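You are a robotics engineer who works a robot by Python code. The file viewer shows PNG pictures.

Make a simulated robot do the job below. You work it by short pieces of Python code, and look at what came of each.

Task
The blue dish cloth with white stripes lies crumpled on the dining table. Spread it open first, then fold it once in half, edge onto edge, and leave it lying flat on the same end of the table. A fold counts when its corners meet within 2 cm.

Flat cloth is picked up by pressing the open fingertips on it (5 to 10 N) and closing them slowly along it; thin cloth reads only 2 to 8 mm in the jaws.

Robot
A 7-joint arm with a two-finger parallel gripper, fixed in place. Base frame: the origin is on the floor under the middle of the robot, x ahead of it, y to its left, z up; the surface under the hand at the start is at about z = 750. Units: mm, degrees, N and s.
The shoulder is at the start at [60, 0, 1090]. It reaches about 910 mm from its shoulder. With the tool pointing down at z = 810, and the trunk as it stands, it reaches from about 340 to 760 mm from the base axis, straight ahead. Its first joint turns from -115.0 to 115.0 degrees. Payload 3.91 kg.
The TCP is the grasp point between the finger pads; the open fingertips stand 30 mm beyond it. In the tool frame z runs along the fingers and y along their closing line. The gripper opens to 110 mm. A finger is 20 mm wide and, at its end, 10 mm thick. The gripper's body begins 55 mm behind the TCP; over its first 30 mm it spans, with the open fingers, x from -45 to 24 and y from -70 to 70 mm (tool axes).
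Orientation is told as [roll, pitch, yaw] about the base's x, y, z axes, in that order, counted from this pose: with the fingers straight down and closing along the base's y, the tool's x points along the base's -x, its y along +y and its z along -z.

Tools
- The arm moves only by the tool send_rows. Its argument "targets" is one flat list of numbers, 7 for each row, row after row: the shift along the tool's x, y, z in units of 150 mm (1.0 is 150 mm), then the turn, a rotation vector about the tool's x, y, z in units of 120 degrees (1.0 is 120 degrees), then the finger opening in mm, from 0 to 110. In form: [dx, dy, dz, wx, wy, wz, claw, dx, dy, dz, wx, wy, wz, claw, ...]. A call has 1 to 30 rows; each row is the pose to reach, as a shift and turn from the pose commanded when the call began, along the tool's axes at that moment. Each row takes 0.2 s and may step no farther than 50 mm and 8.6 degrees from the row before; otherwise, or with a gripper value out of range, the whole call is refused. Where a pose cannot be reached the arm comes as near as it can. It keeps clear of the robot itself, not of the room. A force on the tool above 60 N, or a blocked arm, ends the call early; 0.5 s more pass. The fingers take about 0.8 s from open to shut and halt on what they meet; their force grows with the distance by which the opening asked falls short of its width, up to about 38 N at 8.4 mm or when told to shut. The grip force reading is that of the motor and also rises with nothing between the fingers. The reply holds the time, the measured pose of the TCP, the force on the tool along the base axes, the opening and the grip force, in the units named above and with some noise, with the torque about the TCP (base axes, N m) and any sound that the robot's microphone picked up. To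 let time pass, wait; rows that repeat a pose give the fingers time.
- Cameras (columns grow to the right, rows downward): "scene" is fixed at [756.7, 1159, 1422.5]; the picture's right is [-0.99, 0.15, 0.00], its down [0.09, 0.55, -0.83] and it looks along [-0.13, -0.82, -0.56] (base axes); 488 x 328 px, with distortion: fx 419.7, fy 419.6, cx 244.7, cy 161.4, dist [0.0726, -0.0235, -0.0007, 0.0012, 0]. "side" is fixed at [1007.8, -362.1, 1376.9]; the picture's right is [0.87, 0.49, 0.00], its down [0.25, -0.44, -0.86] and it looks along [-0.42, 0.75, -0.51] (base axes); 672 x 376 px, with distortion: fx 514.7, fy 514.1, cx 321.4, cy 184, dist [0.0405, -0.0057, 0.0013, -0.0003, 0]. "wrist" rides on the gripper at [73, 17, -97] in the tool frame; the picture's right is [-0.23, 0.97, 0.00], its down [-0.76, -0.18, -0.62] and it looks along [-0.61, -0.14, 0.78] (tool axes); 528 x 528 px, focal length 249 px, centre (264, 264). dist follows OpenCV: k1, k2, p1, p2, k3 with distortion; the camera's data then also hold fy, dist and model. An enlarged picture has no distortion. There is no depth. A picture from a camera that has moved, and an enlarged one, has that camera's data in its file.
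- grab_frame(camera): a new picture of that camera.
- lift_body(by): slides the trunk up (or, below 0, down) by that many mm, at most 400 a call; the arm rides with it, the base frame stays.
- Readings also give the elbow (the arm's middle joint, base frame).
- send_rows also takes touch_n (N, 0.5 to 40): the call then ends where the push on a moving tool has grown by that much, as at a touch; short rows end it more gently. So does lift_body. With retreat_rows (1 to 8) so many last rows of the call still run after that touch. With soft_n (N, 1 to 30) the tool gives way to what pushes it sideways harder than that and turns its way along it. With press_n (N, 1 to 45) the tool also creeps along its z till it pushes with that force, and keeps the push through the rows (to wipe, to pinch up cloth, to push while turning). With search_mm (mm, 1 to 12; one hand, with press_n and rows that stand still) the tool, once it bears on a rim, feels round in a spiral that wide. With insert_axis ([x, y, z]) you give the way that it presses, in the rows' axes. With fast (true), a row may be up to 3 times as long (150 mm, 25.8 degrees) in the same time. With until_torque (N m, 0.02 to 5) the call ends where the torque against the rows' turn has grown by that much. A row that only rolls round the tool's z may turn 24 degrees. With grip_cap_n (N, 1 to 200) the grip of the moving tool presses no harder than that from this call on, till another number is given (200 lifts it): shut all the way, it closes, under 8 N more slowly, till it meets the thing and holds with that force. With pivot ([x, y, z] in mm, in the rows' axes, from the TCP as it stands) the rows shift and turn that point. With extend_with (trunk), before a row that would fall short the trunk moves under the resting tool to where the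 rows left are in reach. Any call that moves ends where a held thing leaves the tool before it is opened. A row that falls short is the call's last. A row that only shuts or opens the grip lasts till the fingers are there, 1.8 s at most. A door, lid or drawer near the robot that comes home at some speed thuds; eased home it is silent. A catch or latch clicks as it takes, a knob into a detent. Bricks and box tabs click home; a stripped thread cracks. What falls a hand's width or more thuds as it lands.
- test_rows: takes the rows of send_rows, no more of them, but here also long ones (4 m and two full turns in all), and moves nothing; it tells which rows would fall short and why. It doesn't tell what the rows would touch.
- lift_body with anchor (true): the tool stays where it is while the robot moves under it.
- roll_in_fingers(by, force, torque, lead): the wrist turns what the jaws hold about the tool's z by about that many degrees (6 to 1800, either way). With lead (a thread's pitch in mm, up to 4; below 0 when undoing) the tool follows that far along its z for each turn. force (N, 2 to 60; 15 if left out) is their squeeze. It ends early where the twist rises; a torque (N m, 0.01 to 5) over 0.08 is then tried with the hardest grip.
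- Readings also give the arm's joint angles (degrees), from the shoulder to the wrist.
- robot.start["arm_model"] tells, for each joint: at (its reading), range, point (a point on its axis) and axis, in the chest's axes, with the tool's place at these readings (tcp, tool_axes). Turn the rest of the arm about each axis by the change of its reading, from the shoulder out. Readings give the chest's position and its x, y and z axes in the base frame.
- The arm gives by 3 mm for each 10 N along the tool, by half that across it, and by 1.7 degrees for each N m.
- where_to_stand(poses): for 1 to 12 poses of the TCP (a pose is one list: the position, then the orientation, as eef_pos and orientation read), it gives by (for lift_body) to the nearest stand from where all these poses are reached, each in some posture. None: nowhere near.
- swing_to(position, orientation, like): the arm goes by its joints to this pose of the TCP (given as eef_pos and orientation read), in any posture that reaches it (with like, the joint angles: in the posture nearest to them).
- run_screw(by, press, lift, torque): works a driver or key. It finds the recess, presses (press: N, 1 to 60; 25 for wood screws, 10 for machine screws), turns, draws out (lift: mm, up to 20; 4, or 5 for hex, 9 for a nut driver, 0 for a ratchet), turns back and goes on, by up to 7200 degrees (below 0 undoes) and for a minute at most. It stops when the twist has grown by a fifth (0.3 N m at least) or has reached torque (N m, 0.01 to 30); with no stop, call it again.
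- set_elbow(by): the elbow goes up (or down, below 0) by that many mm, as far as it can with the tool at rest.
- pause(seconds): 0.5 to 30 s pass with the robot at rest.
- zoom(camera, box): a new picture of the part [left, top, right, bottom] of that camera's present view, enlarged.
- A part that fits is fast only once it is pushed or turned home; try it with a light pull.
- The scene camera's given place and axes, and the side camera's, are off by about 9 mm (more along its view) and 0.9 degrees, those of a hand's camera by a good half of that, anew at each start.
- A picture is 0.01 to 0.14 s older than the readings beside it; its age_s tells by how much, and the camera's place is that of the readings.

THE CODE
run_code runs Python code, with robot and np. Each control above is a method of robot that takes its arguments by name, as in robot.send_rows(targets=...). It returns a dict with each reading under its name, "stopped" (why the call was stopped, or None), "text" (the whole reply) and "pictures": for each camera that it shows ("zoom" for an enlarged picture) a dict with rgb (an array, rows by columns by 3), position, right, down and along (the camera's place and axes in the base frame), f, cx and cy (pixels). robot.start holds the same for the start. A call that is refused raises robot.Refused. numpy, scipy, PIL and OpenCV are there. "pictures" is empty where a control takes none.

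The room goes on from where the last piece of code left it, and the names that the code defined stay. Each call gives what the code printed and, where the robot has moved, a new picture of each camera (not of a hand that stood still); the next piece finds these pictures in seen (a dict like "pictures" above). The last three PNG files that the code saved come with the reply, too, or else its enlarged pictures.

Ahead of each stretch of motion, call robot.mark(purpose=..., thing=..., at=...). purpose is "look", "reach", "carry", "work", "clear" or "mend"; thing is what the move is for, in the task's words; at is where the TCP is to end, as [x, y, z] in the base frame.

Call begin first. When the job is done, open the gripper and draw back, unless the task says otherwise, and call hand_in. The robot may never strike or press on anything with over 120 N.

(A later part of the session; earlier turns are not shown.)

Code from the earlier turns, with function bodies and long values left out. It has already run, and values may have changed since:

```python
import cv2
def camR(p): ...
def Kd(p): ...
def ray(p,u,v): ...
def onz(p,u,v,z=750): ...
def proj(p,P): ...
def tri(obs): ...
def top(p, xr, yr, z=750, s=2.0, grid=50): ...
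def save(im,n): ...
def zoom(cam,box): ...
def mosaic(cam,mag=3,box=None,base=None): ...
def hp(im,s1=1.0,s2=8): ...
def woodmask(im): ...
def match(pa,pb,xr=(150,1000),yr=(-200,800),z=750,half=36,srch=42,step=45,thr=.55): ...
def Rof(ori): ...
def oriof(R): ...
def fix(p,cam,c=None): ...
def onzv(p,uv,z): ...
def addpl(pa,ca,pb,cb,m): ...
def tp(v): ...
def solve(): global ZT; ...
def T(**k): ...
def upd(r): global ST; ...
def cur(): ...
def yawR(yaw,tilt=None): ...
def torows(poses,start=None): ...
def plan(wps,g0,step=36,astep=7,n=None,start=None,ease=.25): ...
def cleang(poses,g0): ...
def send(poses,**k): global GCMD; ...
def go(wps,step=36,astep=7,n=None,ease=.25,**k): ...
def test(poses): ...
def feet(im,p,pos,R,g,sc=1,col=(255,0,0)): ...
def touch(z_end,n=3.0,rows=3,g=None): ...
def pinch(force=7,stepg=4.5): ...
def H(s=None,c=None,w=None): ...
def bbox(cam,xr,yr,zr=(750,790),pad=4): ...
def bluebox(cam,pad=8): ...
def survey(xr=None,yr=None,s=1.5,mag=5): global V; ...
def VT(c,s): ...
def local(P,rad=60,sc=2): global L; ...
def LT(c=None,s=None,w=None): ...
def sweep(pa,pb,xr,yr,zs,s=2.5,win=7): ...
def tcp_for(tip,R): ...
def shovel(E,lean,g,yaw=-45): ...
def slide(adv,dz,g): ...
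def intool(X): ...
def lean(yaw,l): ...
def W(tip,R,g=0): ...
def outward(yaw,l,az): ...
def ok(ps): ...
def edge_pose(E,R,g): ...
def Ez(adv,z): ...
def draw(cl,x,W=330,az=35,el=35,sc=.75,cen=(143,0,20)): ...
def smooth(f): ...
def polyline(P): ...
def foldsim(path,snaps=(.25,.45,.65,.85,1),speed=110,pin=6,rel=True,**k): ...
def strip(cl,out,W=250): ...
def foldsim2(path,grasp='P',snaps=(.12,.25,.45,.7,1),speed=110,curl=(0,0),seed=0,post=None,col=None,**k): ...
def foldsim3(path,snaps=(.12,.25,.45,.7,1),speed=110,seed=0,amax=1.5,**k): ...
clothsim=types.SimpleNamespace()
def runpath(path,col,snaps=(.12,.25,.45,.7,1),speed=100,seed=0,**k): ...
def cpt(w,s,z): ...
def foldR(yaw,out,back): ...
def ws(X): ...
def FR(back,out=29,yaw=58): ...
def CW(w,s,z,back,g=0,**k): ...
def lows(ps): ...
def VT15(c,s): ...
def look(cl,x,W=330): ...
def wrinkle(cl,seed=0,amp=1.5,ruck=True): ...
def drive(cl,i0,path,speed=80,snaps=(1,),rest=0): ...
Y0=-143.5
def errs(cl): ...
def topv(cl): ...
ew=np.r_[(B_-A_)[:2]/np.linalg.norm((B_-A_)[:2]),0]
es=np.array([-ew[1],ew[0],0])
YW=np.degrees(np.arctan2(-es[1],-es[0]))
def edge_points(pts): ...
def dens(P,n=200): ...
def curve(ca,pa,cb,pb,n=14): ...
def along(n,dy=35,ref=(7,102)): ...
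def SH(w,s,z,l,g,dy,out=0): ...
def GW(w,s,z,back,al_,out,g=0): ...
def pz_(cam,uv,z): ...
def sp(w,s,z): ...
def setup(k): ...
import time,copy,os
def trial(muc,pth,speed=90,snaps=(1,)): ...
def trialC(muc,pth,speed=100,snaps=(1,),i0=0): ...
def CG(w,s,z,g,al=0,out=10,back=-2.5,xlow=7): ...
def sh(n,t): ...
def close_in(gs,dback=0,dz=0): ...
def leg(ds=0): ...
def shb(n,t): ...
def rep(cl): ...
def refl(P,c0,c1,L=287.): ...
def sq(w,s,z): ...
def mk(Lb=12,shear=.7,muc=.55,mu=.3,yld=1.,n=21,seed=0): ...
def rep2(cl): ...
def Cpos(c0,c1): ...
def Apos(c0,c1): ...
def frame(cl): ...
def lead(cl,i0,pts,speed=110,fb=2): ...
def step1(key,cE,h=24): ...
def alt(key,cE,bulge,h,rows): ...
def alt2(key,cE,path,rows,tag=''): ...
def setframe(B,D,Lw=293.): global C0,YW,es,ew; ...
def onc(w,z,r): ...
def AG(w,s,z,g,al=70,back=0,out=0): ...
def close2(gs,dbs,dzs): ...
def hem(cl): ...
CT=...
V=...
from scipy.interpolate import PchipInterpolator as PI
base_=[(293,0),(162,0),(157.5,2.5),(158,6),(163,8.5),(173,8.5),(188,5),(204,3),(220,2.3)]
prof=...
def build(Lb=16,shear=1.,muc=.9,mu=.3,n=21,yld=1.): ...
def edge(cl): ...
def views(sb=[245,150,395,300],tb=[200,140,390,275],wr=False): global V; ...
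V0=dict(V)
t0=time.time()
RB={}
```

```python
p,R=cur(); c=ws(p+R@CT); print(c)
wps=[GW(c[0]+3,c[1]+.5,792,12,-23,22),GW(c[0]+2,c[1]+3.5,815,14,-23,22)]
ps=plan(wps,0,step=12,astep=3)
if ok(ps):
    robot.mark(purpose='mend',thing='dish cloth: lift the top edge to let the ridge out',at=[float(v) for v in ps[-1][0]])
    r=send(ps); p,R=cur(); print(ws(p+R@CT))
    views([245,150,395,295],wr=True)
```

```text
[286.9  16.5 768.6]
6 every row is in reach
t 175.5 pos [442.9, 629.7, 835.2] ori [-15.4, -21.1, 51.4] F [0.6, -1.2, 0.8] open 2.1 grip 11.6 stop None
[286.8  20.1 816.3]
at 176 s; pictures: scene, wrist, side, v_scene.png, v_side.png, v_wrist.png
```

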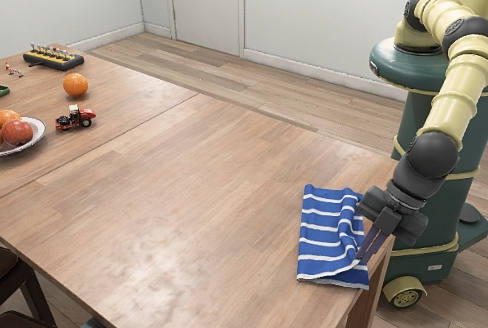

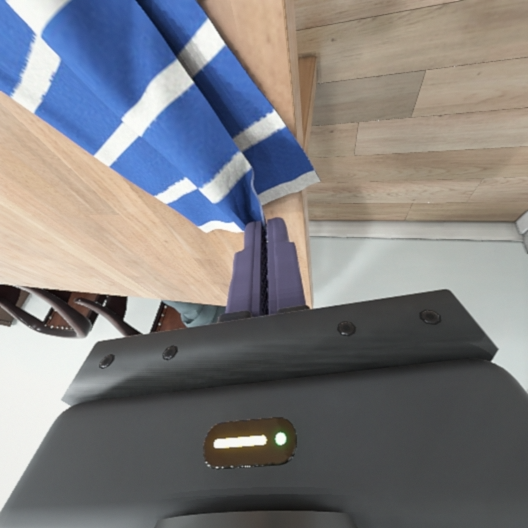

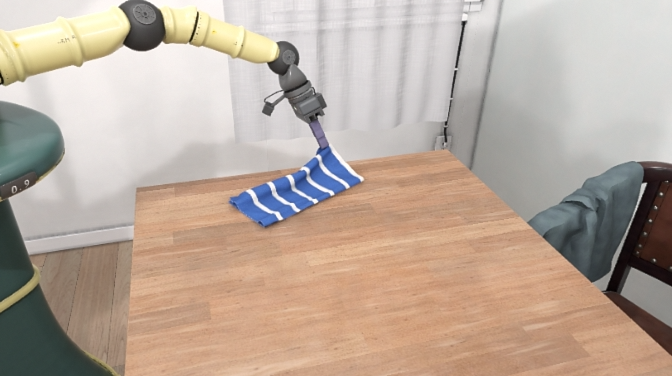

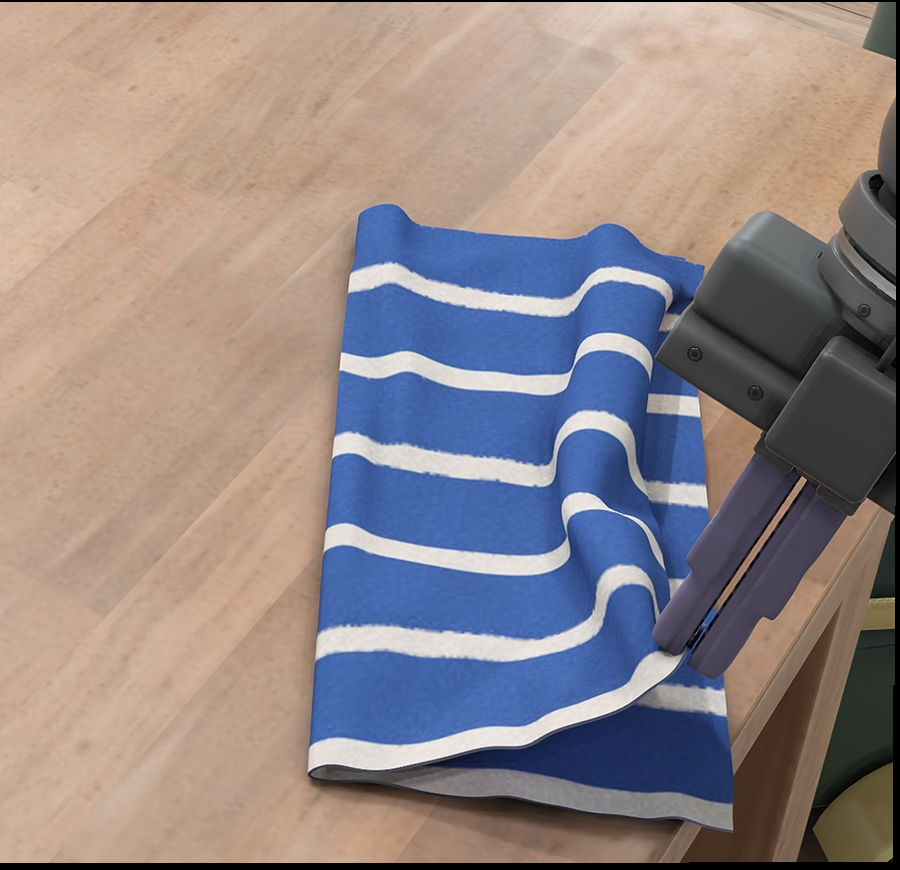

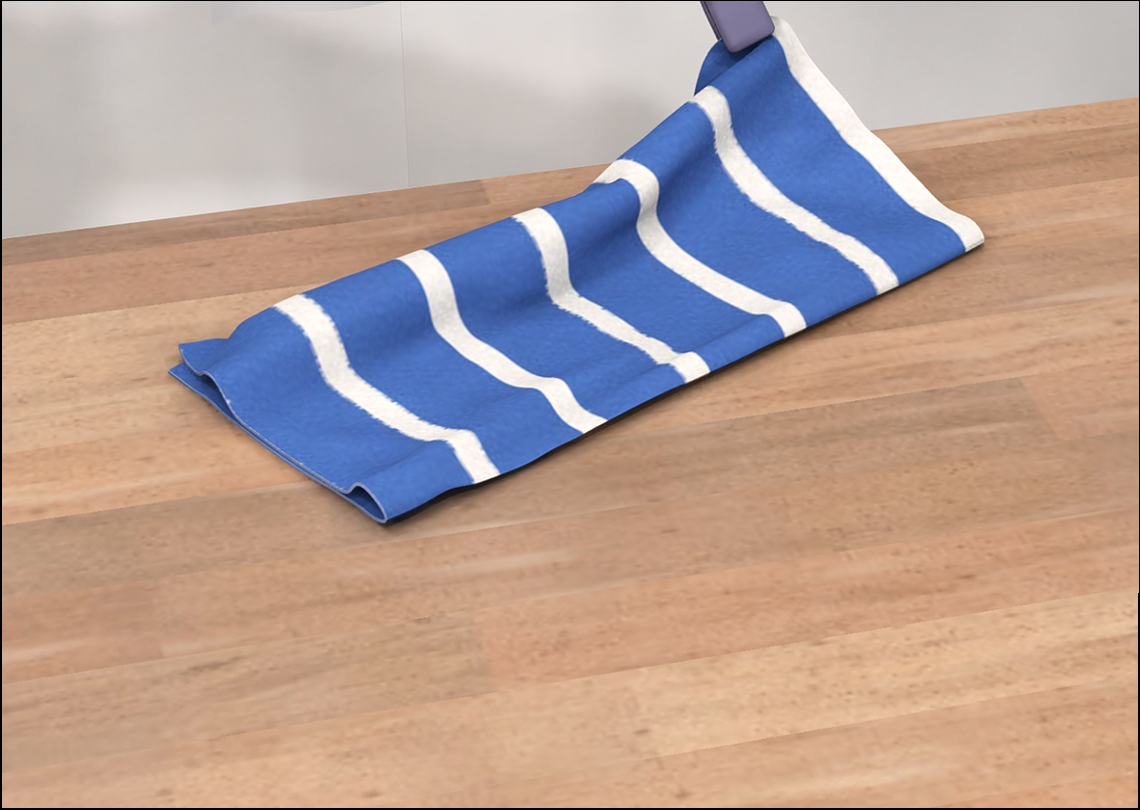

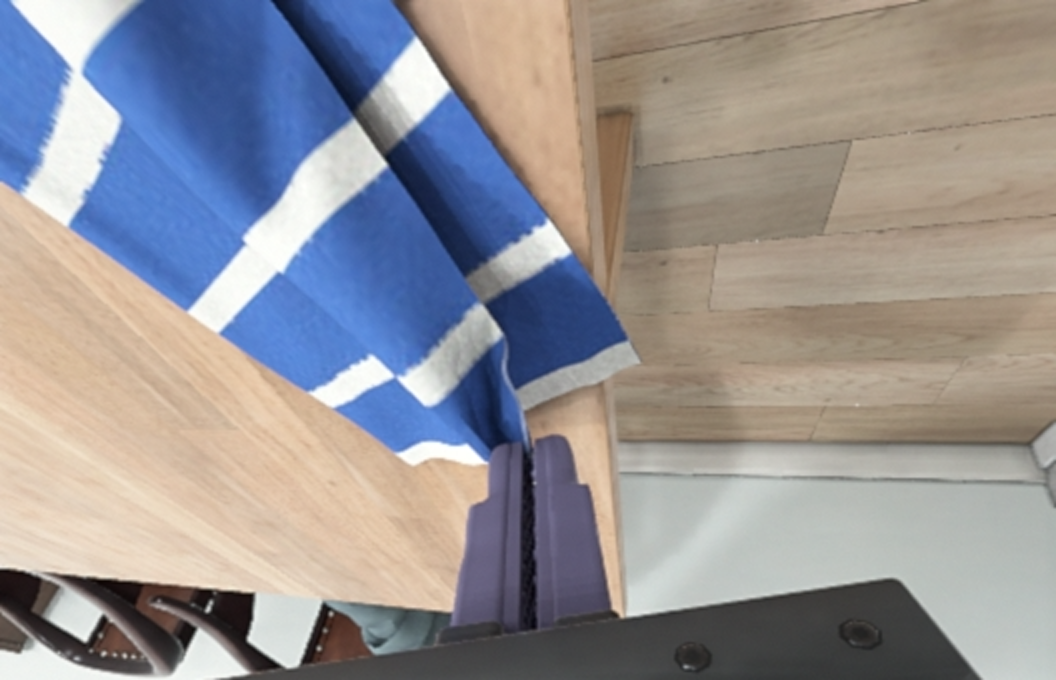

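```python
local(cpt(295,0,760),rad=60)
Bn=shb('B',(onz(V['side'],168,372,751.8),0)); An=shb('A',VT((704,265),(179,344)))
for z in (753,750,747,744): shb('D z%d'%z,(onz(V['scene'],733,831,z),0))
shb('creaseC',VT((308,772),(984,240)))
wr=fix(robot.grab_frame(camera='wrist')['pictures']['wrist'],'wrist')
Dn=shb('D',tri([(V['scene'],733,831),(wr,320,181)]))
shb('tab',(onz(V['scene'],657,862,751),0)); shb('tab',(onz(V['scene'],735,755,751),0)); shb('tab',(onz(V['scene'],880,512,751),0))
```

```text
B [349.8 378.8 751.8] [290.8 293.  751.8] 0
A [345.5 391.  756.2] [299.3 283.1 756.2] [0.3, 0.3]
D z753 [441.  659.9 753. ] [307.   -2.1 753. ] 0
D z750 [439.6 657.7 750. ] [307.5   0.4 750. ] 0
D z747 [438.2 655.5 747. ] [308.1   2.9 747. ] 0
D z744 [436.8 653.4 744. ] [308.6   5.5 744. ] 0
creaseC [569.9 617.1 753.7] [171.4  -8.6 753.7] [0.3, 0.3]
D [442.1 660.2 754.3] [306.1  -2.8 754.3] [0.8, 0.8]
tab [468.4 666.2 751. ] [283.7 -17.9 751. ] 0
tab [427.6 629.4 751. ] [308.5  31.2 751. ] 0
tab [331.7 530.6 751. ] [362.4 157.8 751. ] 0
at 176 s; pictures: l_scene.png, l_side.png, l_wrist.png
```

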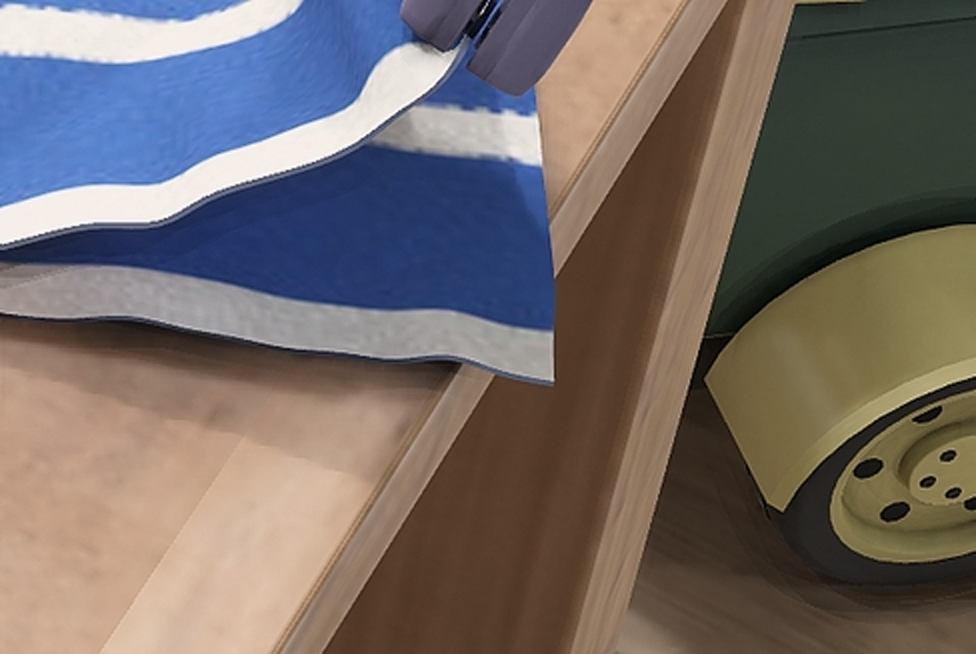

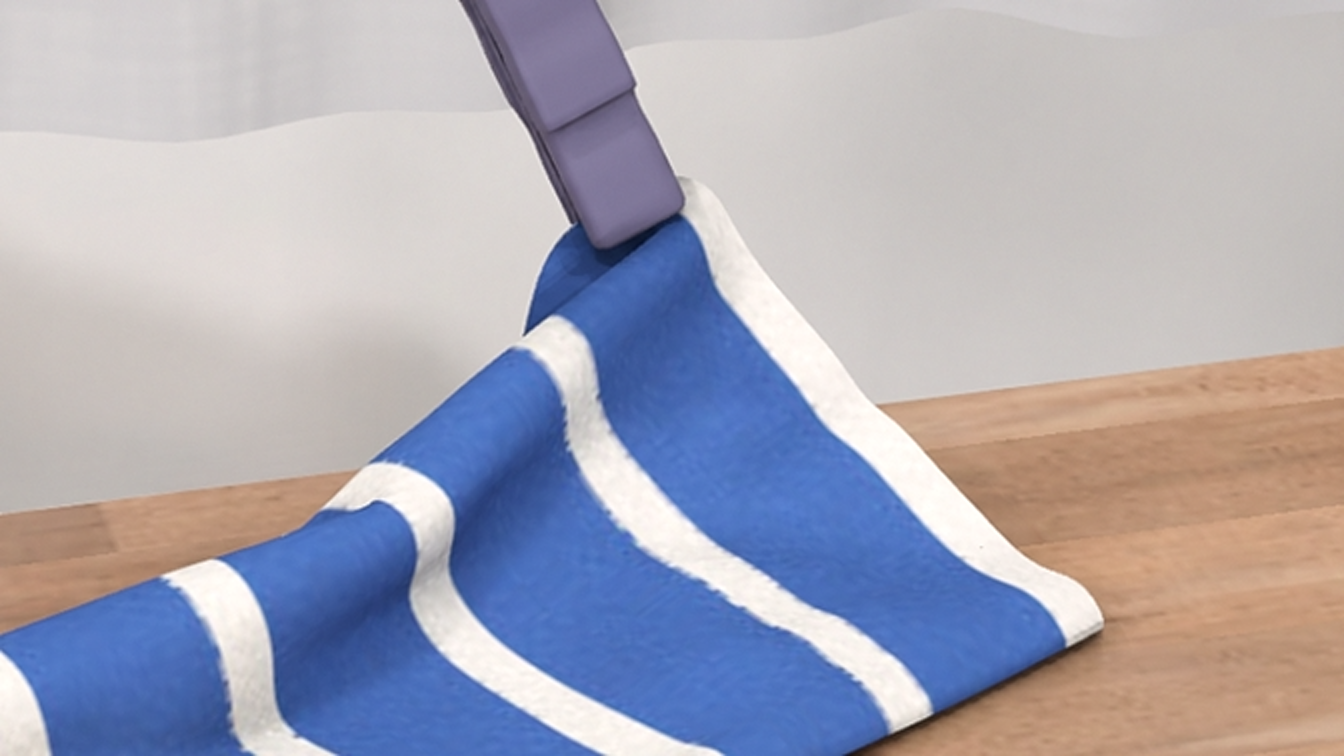

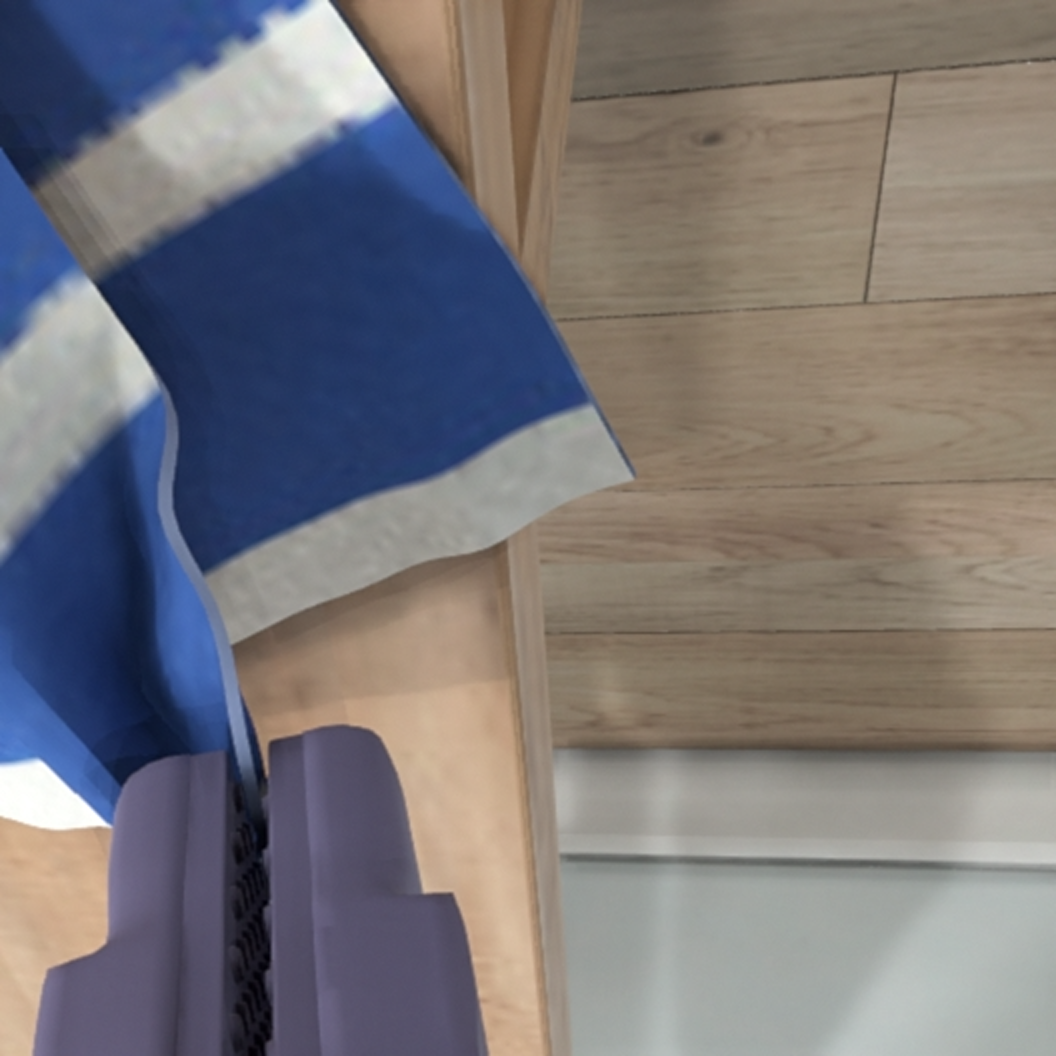

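```python
Dn=np.array([441.5,660.,753]); setframe(Bn,Dn); print(YW)
p,R=cur(); c=ws(p+R@CT); print(c,ws(An))
wps=[GW(284,20,792,12,-25,22.5),GW(290,17,776,11,-25,23.5),GW(291,16,769.5,10,-25,23.5)]
ps=plan(wps,0,step=12,astep=3); print(lows(ps)['finger'])
ok(plan(wps+[GW(295,2,766,10,-25,23.5)],0,step=20))
if ok(ps):
    robot.mark(purpose='work',thing='dish cloth: set the corner down on its mate',at=[float(v) for v in ps[-1][0]])
    r=send(ps); p,R=cur(); print(ws(p+R@CT))
    views([245,150,395,300],wr=True)
```

```text
71.94290706832102
[274.5  23.5 816.3] [300.9 285.5 756.2]
[798, 789, 779, 769, 759, 756]
5 every row is in reach
6 every row is in reach
t 177.1 pos [429.3, 642.6, 789.3] ori [-10.9, -23.3, 51.5] F [0.0, -0.8, -0.2] open 2.1 grip 11.5 stop None
[292.6  14.1 770.4]
at 177 s; pictures: scene, wrist, side, v_scene.png, v_side.png, v_wrist.png
```

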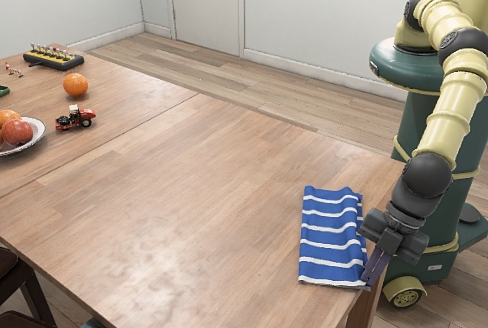

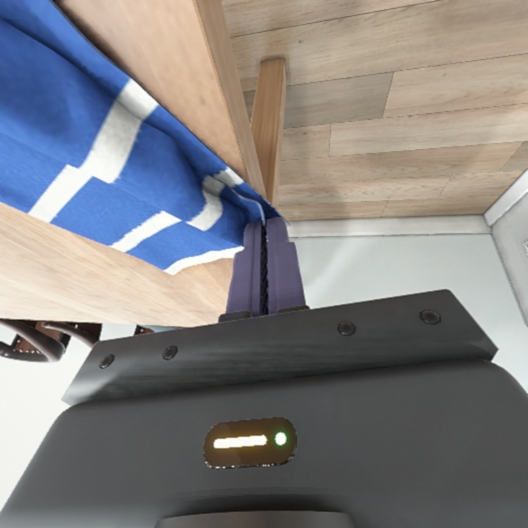

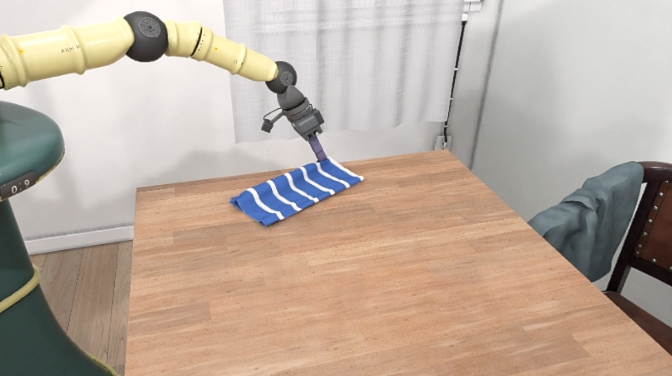

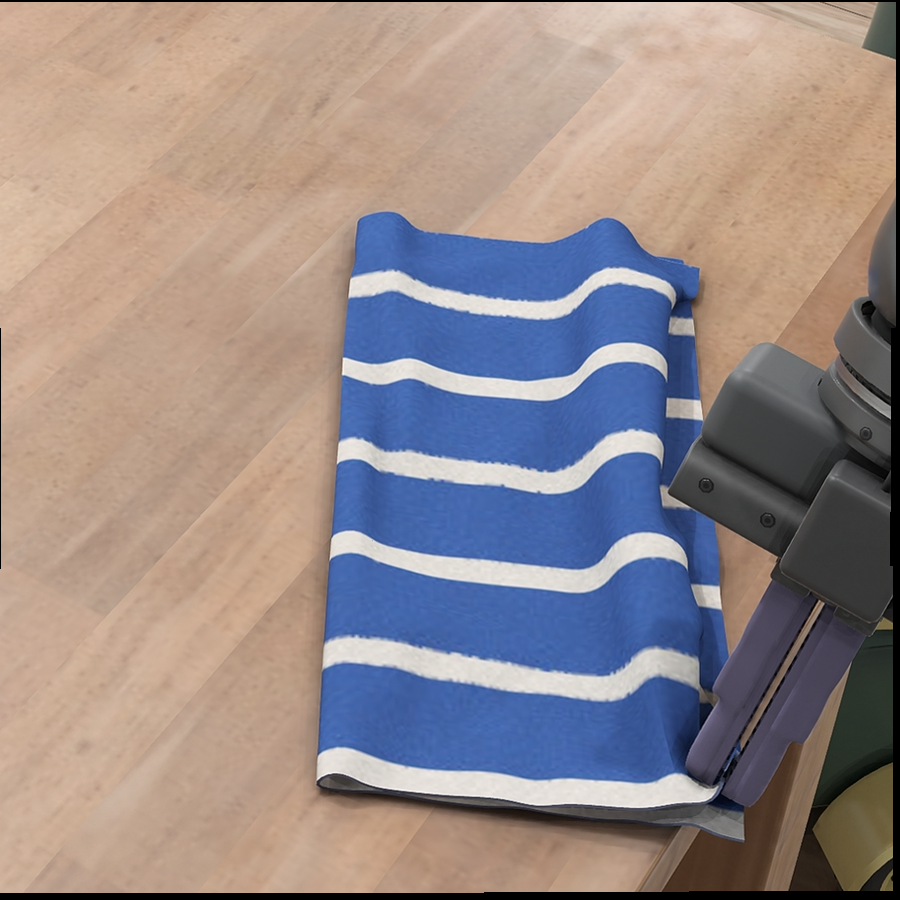

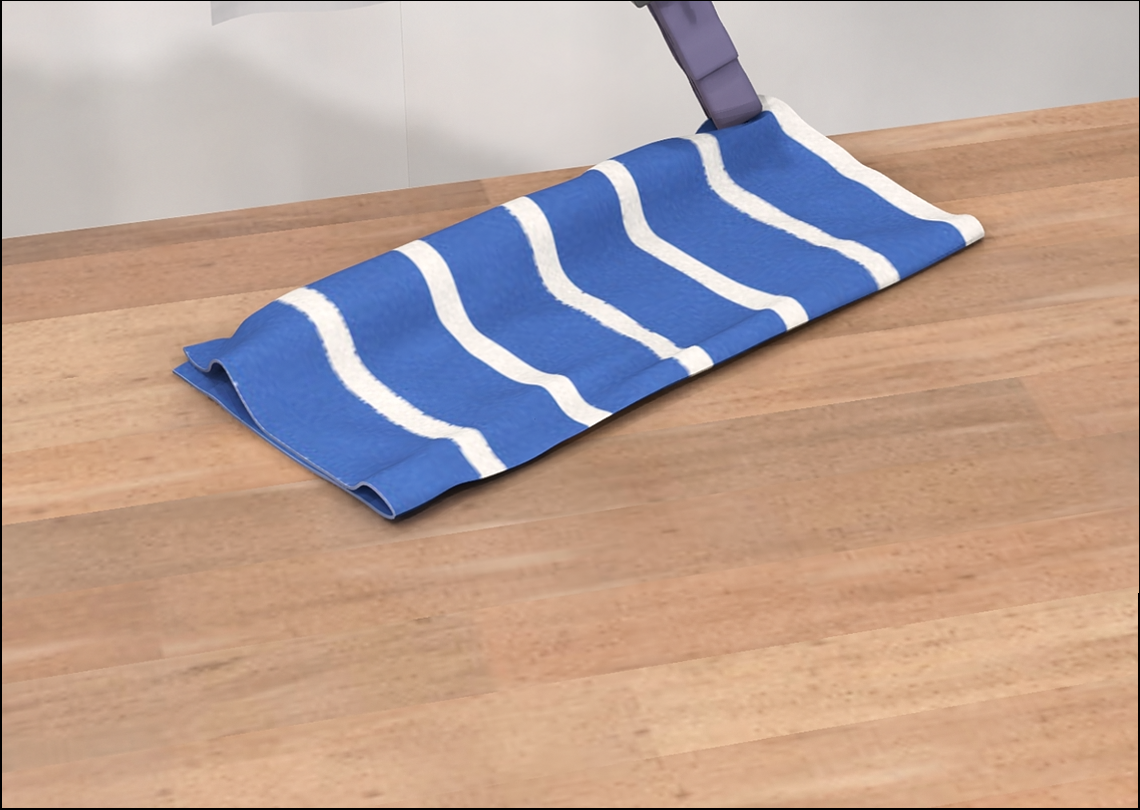

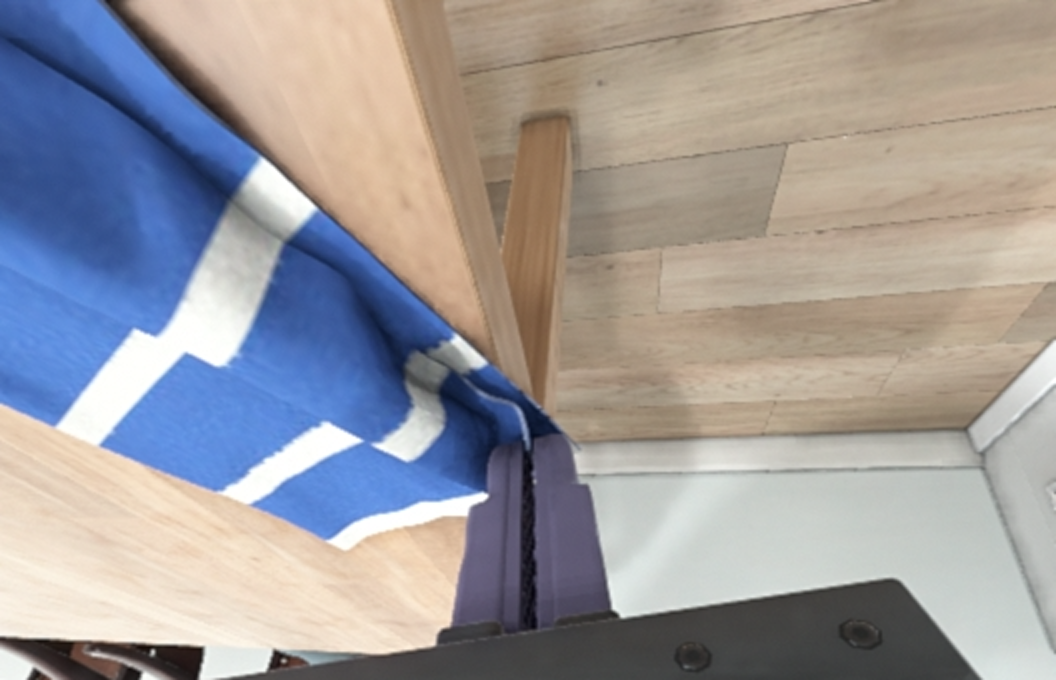

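```python
p,R=cur()
rel=[(p+R[:,1]*2.5+[0,0,1],R,7),(p+R[:,1]*5+[0,0,3],R,13)]
def RG(w,s,z,g,back,al=0): return CG(w,s,z,g,al=al,out=0,back=back,xlow=0)
hov=RG(197,168,778,84,-18)
wps=[(rel[1][0]-R[:,2]*16+[0,0,12],FR(8,21,YW-22),13),(cpt(262,95,842),FR(-5,10,YW-11),45),(cpt(232,158,838),FR(-15,2,YW-2),78),hov]
ps=rel+cleang(plan(wps,13,step=34,astep=7,start=(rel[-1][0],R)),13)
print([round(min((q[0]+q[1]@np.array([x,y*(q[2]/2+a),30]))[2] for x in(-10,10) for y in(-1,1) for a in (0,10))) for q in ps]); print([round(q[2]) for q in ps])
if ok(ps):
    robot.mark(purpose='mend',thing='dish cloth: let go of the corner, go to slide it back from the table end and smooth the ridge',at=[float(v) for v in ps[-1][0]])
    r=send(ps)
    views([245,150,395,300],wr=True)
```

```text
[757, 758, 764, 782, 795, 805, 808, 806, 802, 796, 781, 775]
[7, 13, 13, 13, 22, 31, 41, 52, 65, 77, 84, 84]
12 every row is in reach
t 179.9 pos [453.2, 478.8, 817.4] ori [17.7, -0.1, 71.9] F [-0.2, 0.3, -0.2] open 83.5 grip 0.0 stop None
at 180 s; pictures: scene, wrist, side, v_scene.png, v_side.png, v_wrist.png
```

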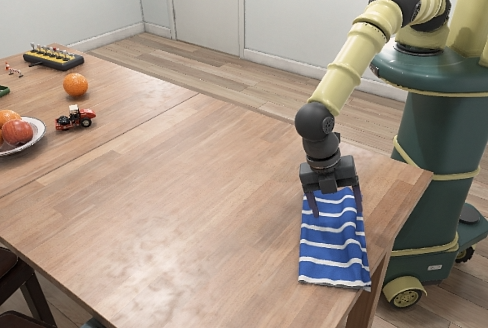

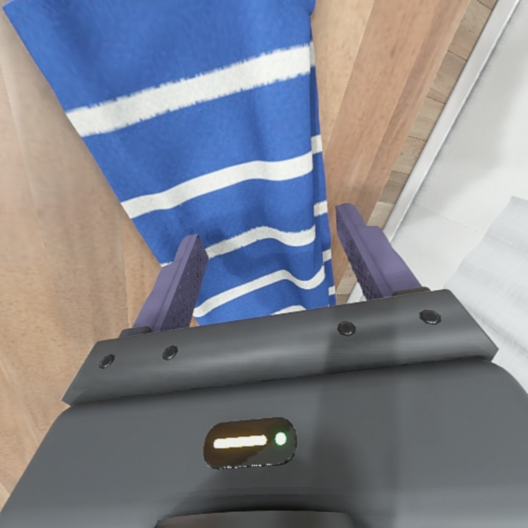

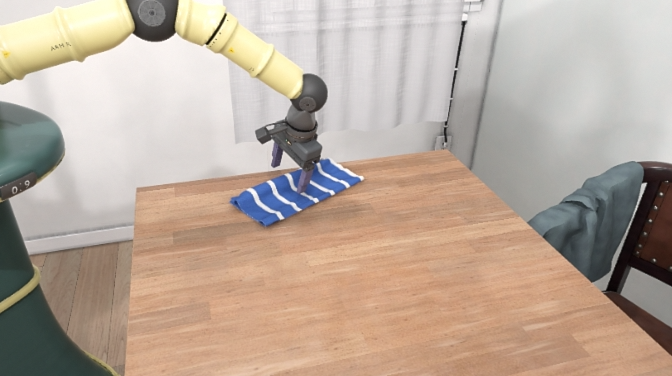

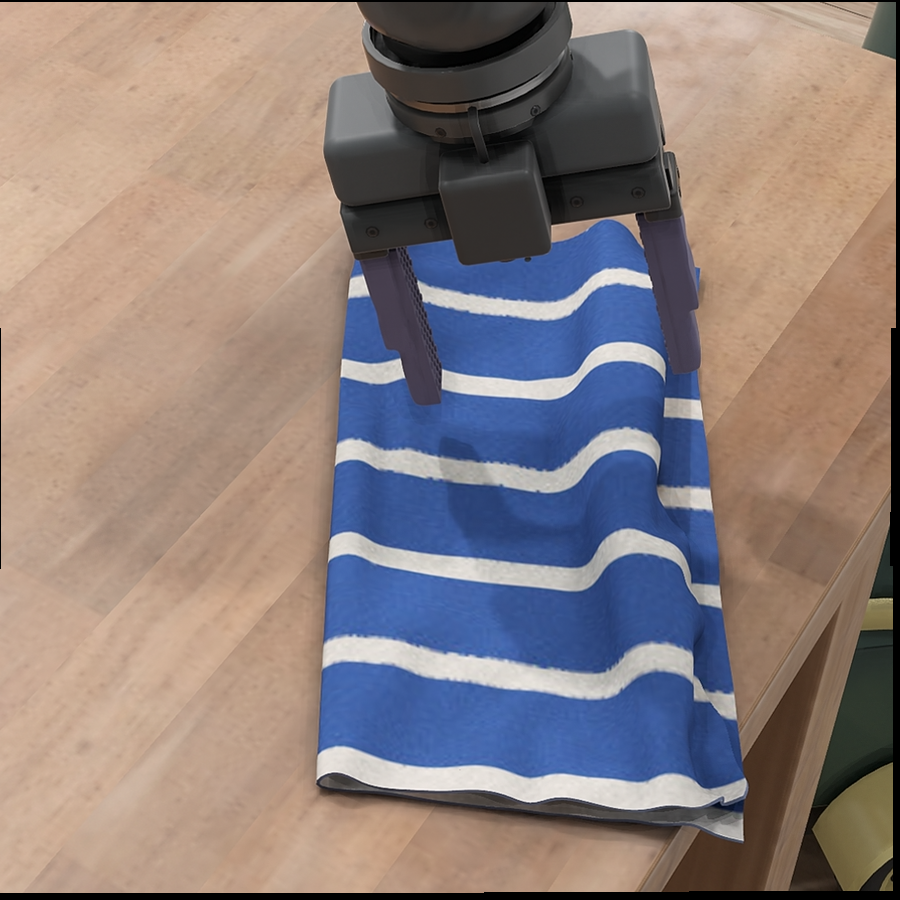

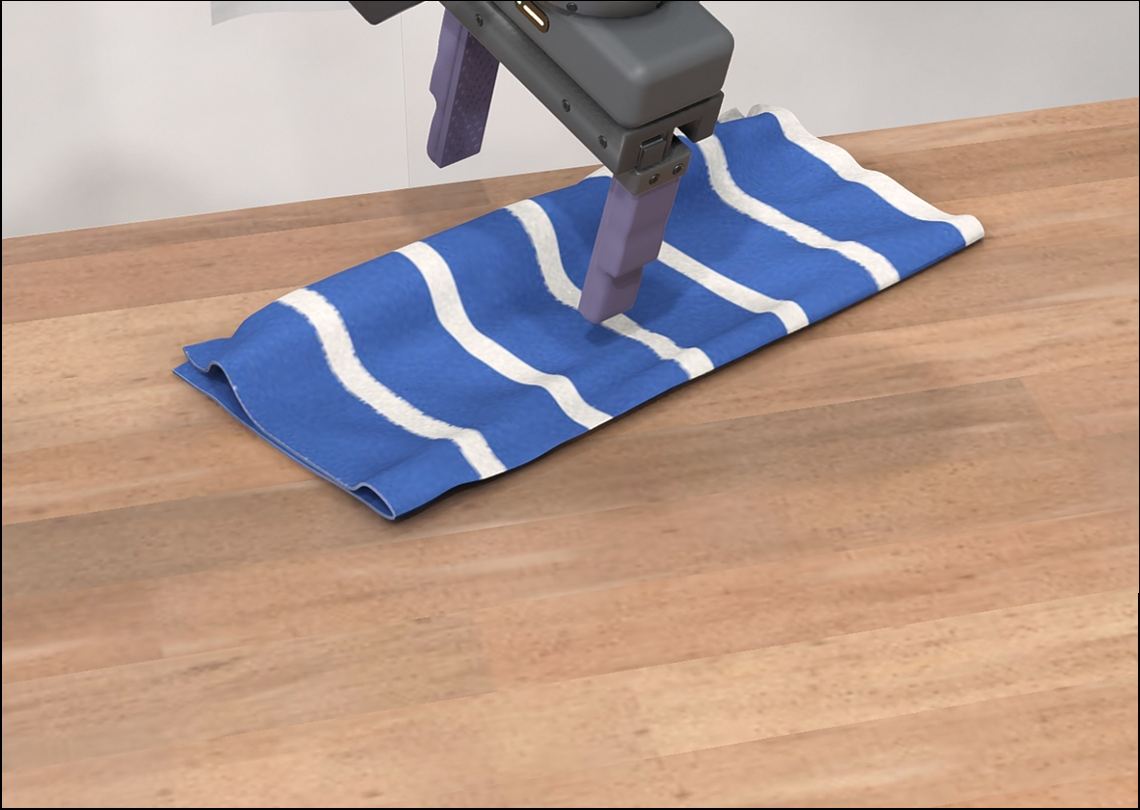

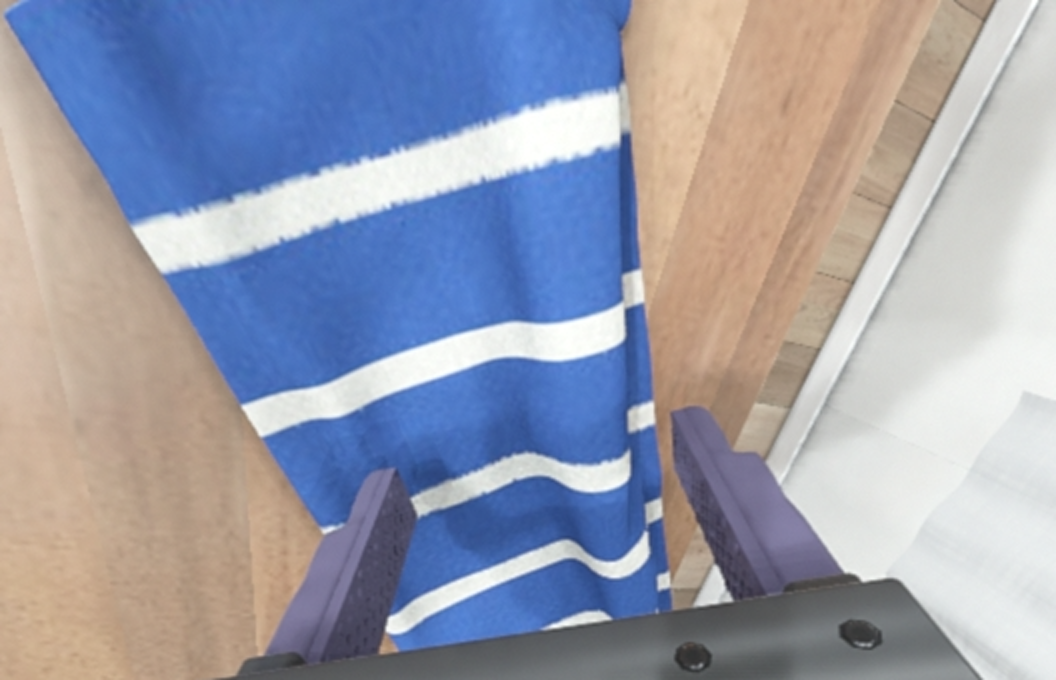

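```python
Bn=shb('B',(onz(V['side'],173,371,751.8),0)); Dn=shb('D',(onz(V['scene'],743,841,751),0)); An=shb('A',VT((699,268),(183,347)))
setframe(Bn,Dn); print(YW, ws(An)); p,R=cur(); print('rear',ws(p+R@np.array([0,-42,30])),'front',ws(p+R@np.array([0,42,30])))
print('stripe 2')
curve(V['scene'],[(341,375),(380,383),(445,392),(530,399),(575,396),(600,370),(630,362),(655,370),(666,381)],V['side'],[(612,417),(572,378),(520,362),(470,325),(450,280),(428,243)],n=9)
wz=fix(zoom('wrist',[200,100,400,300]),'wrist'); wz['rgb']=cv2.resize(wz['rgb'],None,fx=2,fy=2,interpolation=cv2.INTER_CUBIC); wz['f']*=2; wz['cx']=wz['cx']*2+.5; wz['cy']=wz['cy']*2+.5
local(cpt(270,160,762),rad=60)
save(L['scene']['rgb'],'a.png'); save(wz['rgb'],'b.png'); save(L['side']['rgb'],'c.png')
```

```text
B [351.  380.2 751.8] [292.4 294.1 751.8] 0
D [438.4 662.6 751. ] [296.8  -1.5 751. ] 0
A [347.3 391.2 755.2] [299.2 284.8 755.2] [0.0, 0.0]
72.80163348180106 [299.7 286.2 755.2]
rear [193.6 171.6 776.1] front [273.6 170.4 801.6]
stripe 2
[341. 375.] [157.2 199.1 755.2] [0.1, 0.1]
[383. 384.] [173.6 195.1 756.5] [0.1, 0.1]
[426. 390.] [189.8 194.7 755.7] [0.1, 0.1]
[469. 395.] [206.5 197.4 753. ] [0.1, 0.1]
[512. 398.] [223.1 198.3 752.5] [0.1, 0.1]
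[556. 398.] [239.4 197.7 755.4] [0.0, 0.0]
[591. 380.] [250.9 196.4 767.6] [0.1, 0.1]
[629. 362.] [263.6 196.1 778.3] [0.1, 0.1]
[666. 381.] [275.9 189.9 774.1] [2.2, 2.2]
at 180 s; pictures: a.png, b.png, c.png
```

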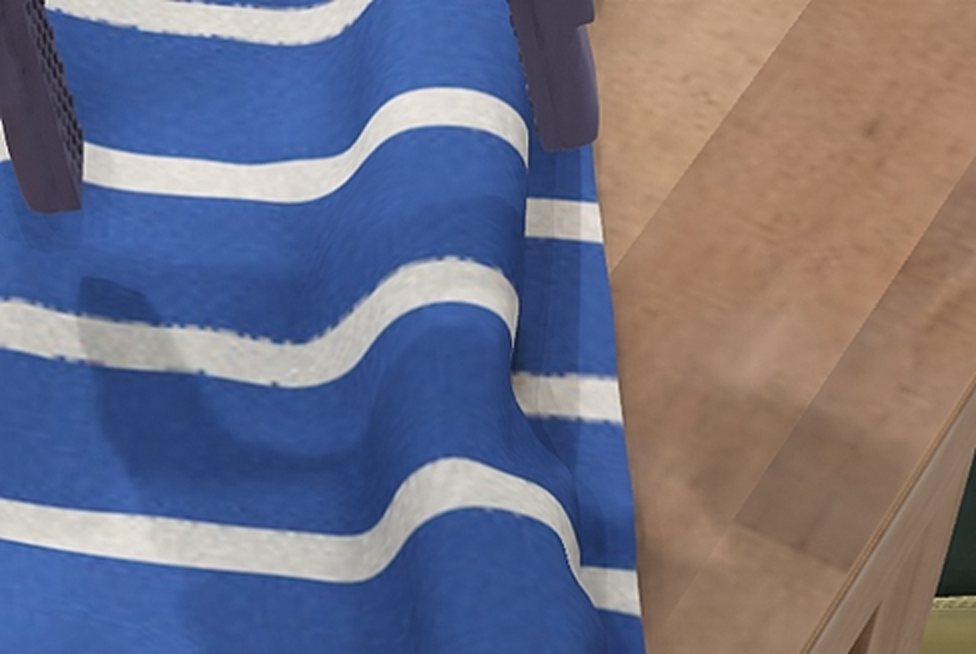

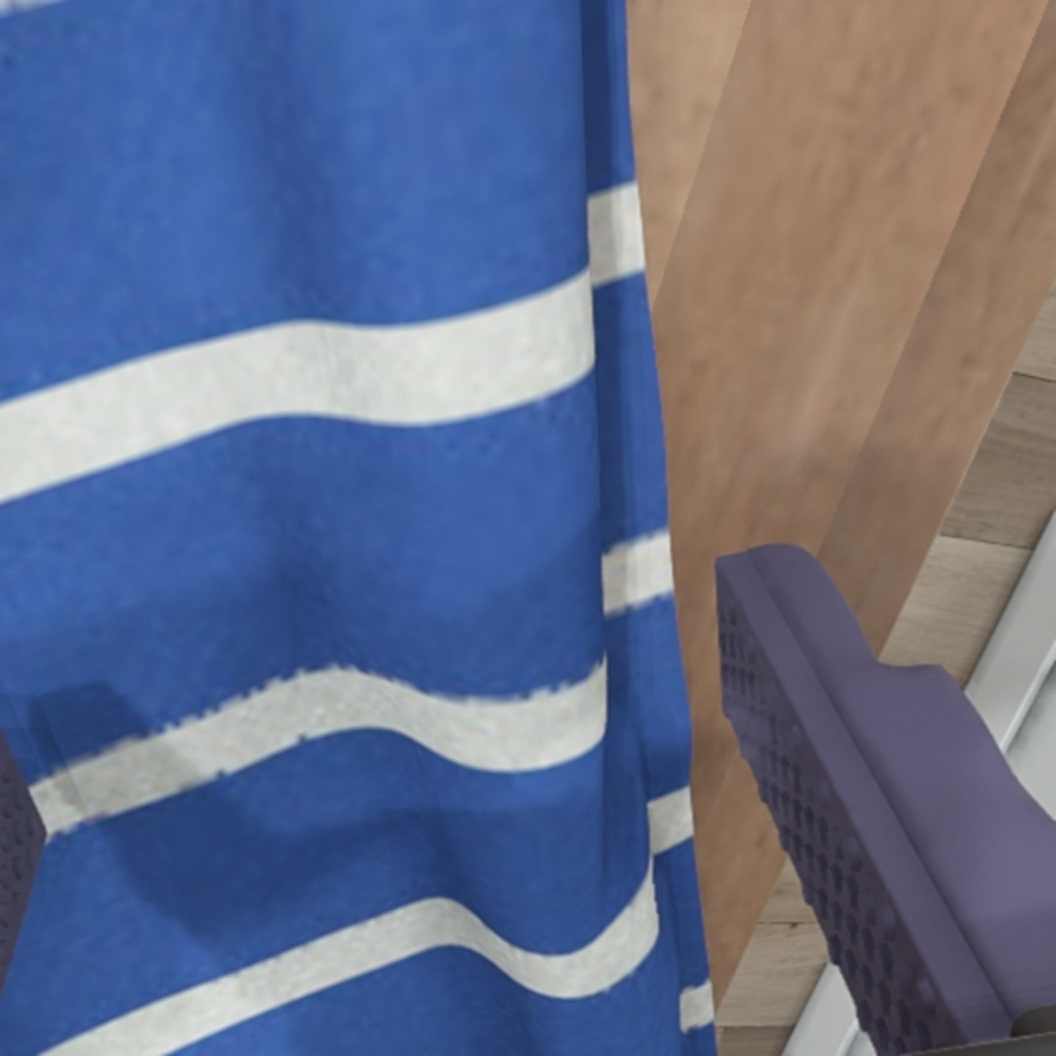

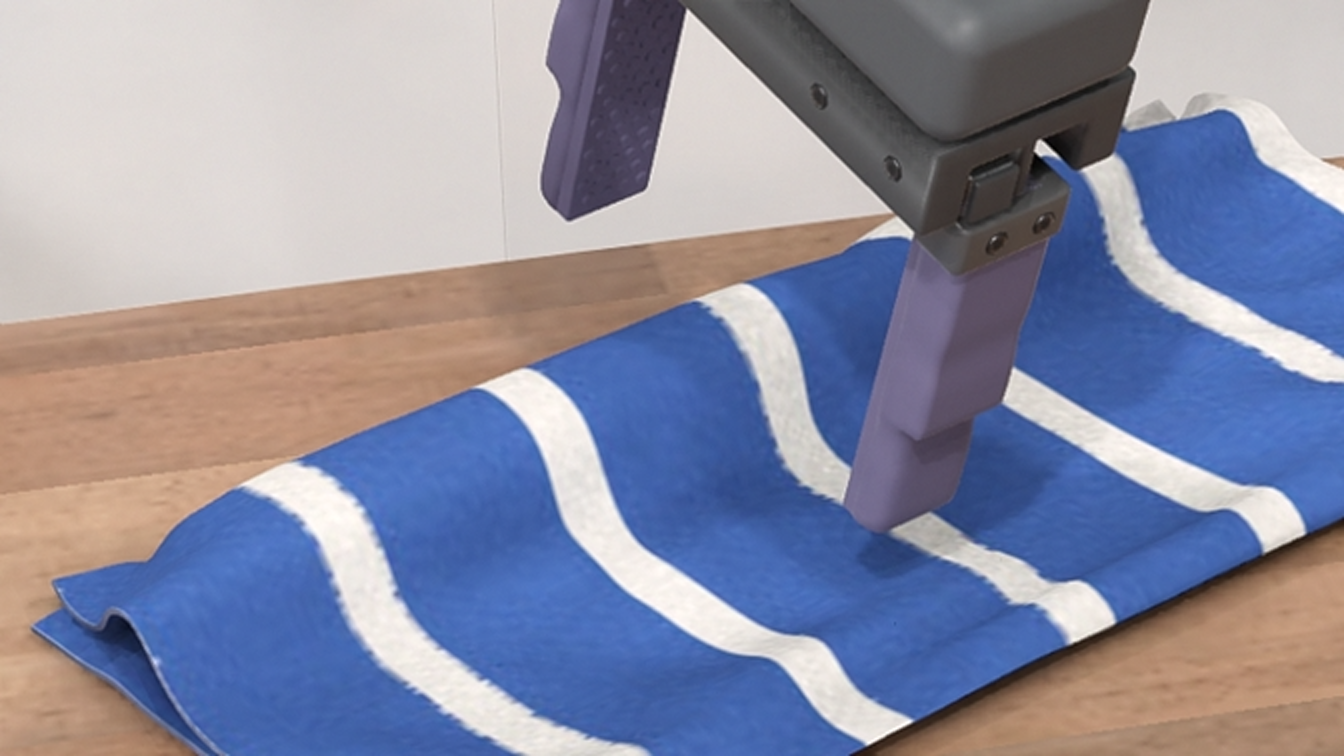

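```python
ps=[RG(197,170,z,90,-18) for z in (773,768,763.5,760,758,757,756,755,754,753,752)]
robot.mark(purpose='mend',thing='dish cloth: pin it to slide it back from the table end',at=[float(v) for v in ps[-3][0]])
r=send(ps,touch_n=2.5)
p,R=cur(); print('rear',ws(p+R@np.array([0,-45,30])),'front',ws(p+R@np.array([0,45,30])))
if r['stopped']:
    d=-45*ew+70*es
    ps=plan([(p+d,R,90)],90,step=11)
    robot.mark(purpose='mend',thing='dish cloth: slide it back from the table end',at=[float(v) for v in ps[-1][0]])
    r=send(ps,press_n=4)
    p,R=cur(); print('rear',ws(p+R@np.array([0,-45,30])),'front',ws(p+R@np.array([0,45,30])))
views([235,140,385,285],[200,160,390,295],wr=True)
```

```text
t 182.7 pos [447.3, 480.0, 797.6] ori [18.4, 0.1, 72.7] F [0.7, 0.4, 1.6] open 89.6 grip 0.2 stop stopped in row 11: the force on the tool changed by as much as was asked; the commanded pose now lies on the row's line, as far along as the tool got
rear [197.2 172.  754.9] front [282.6 171.8 783.3]
t 185.5 pos [467.9, 402.6, 796.5] ori [17.9, -0.2, 72.9] F [-2.2, 0.7, 7.6] open 89.2 grip 0.1 stop None
rear [154.3 239.5 754.1] front [240.  239.7 781.8]
at 186 s; pictures: scene, wrist, side, v_scene.png, v_side.png, v_wrist.png
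```

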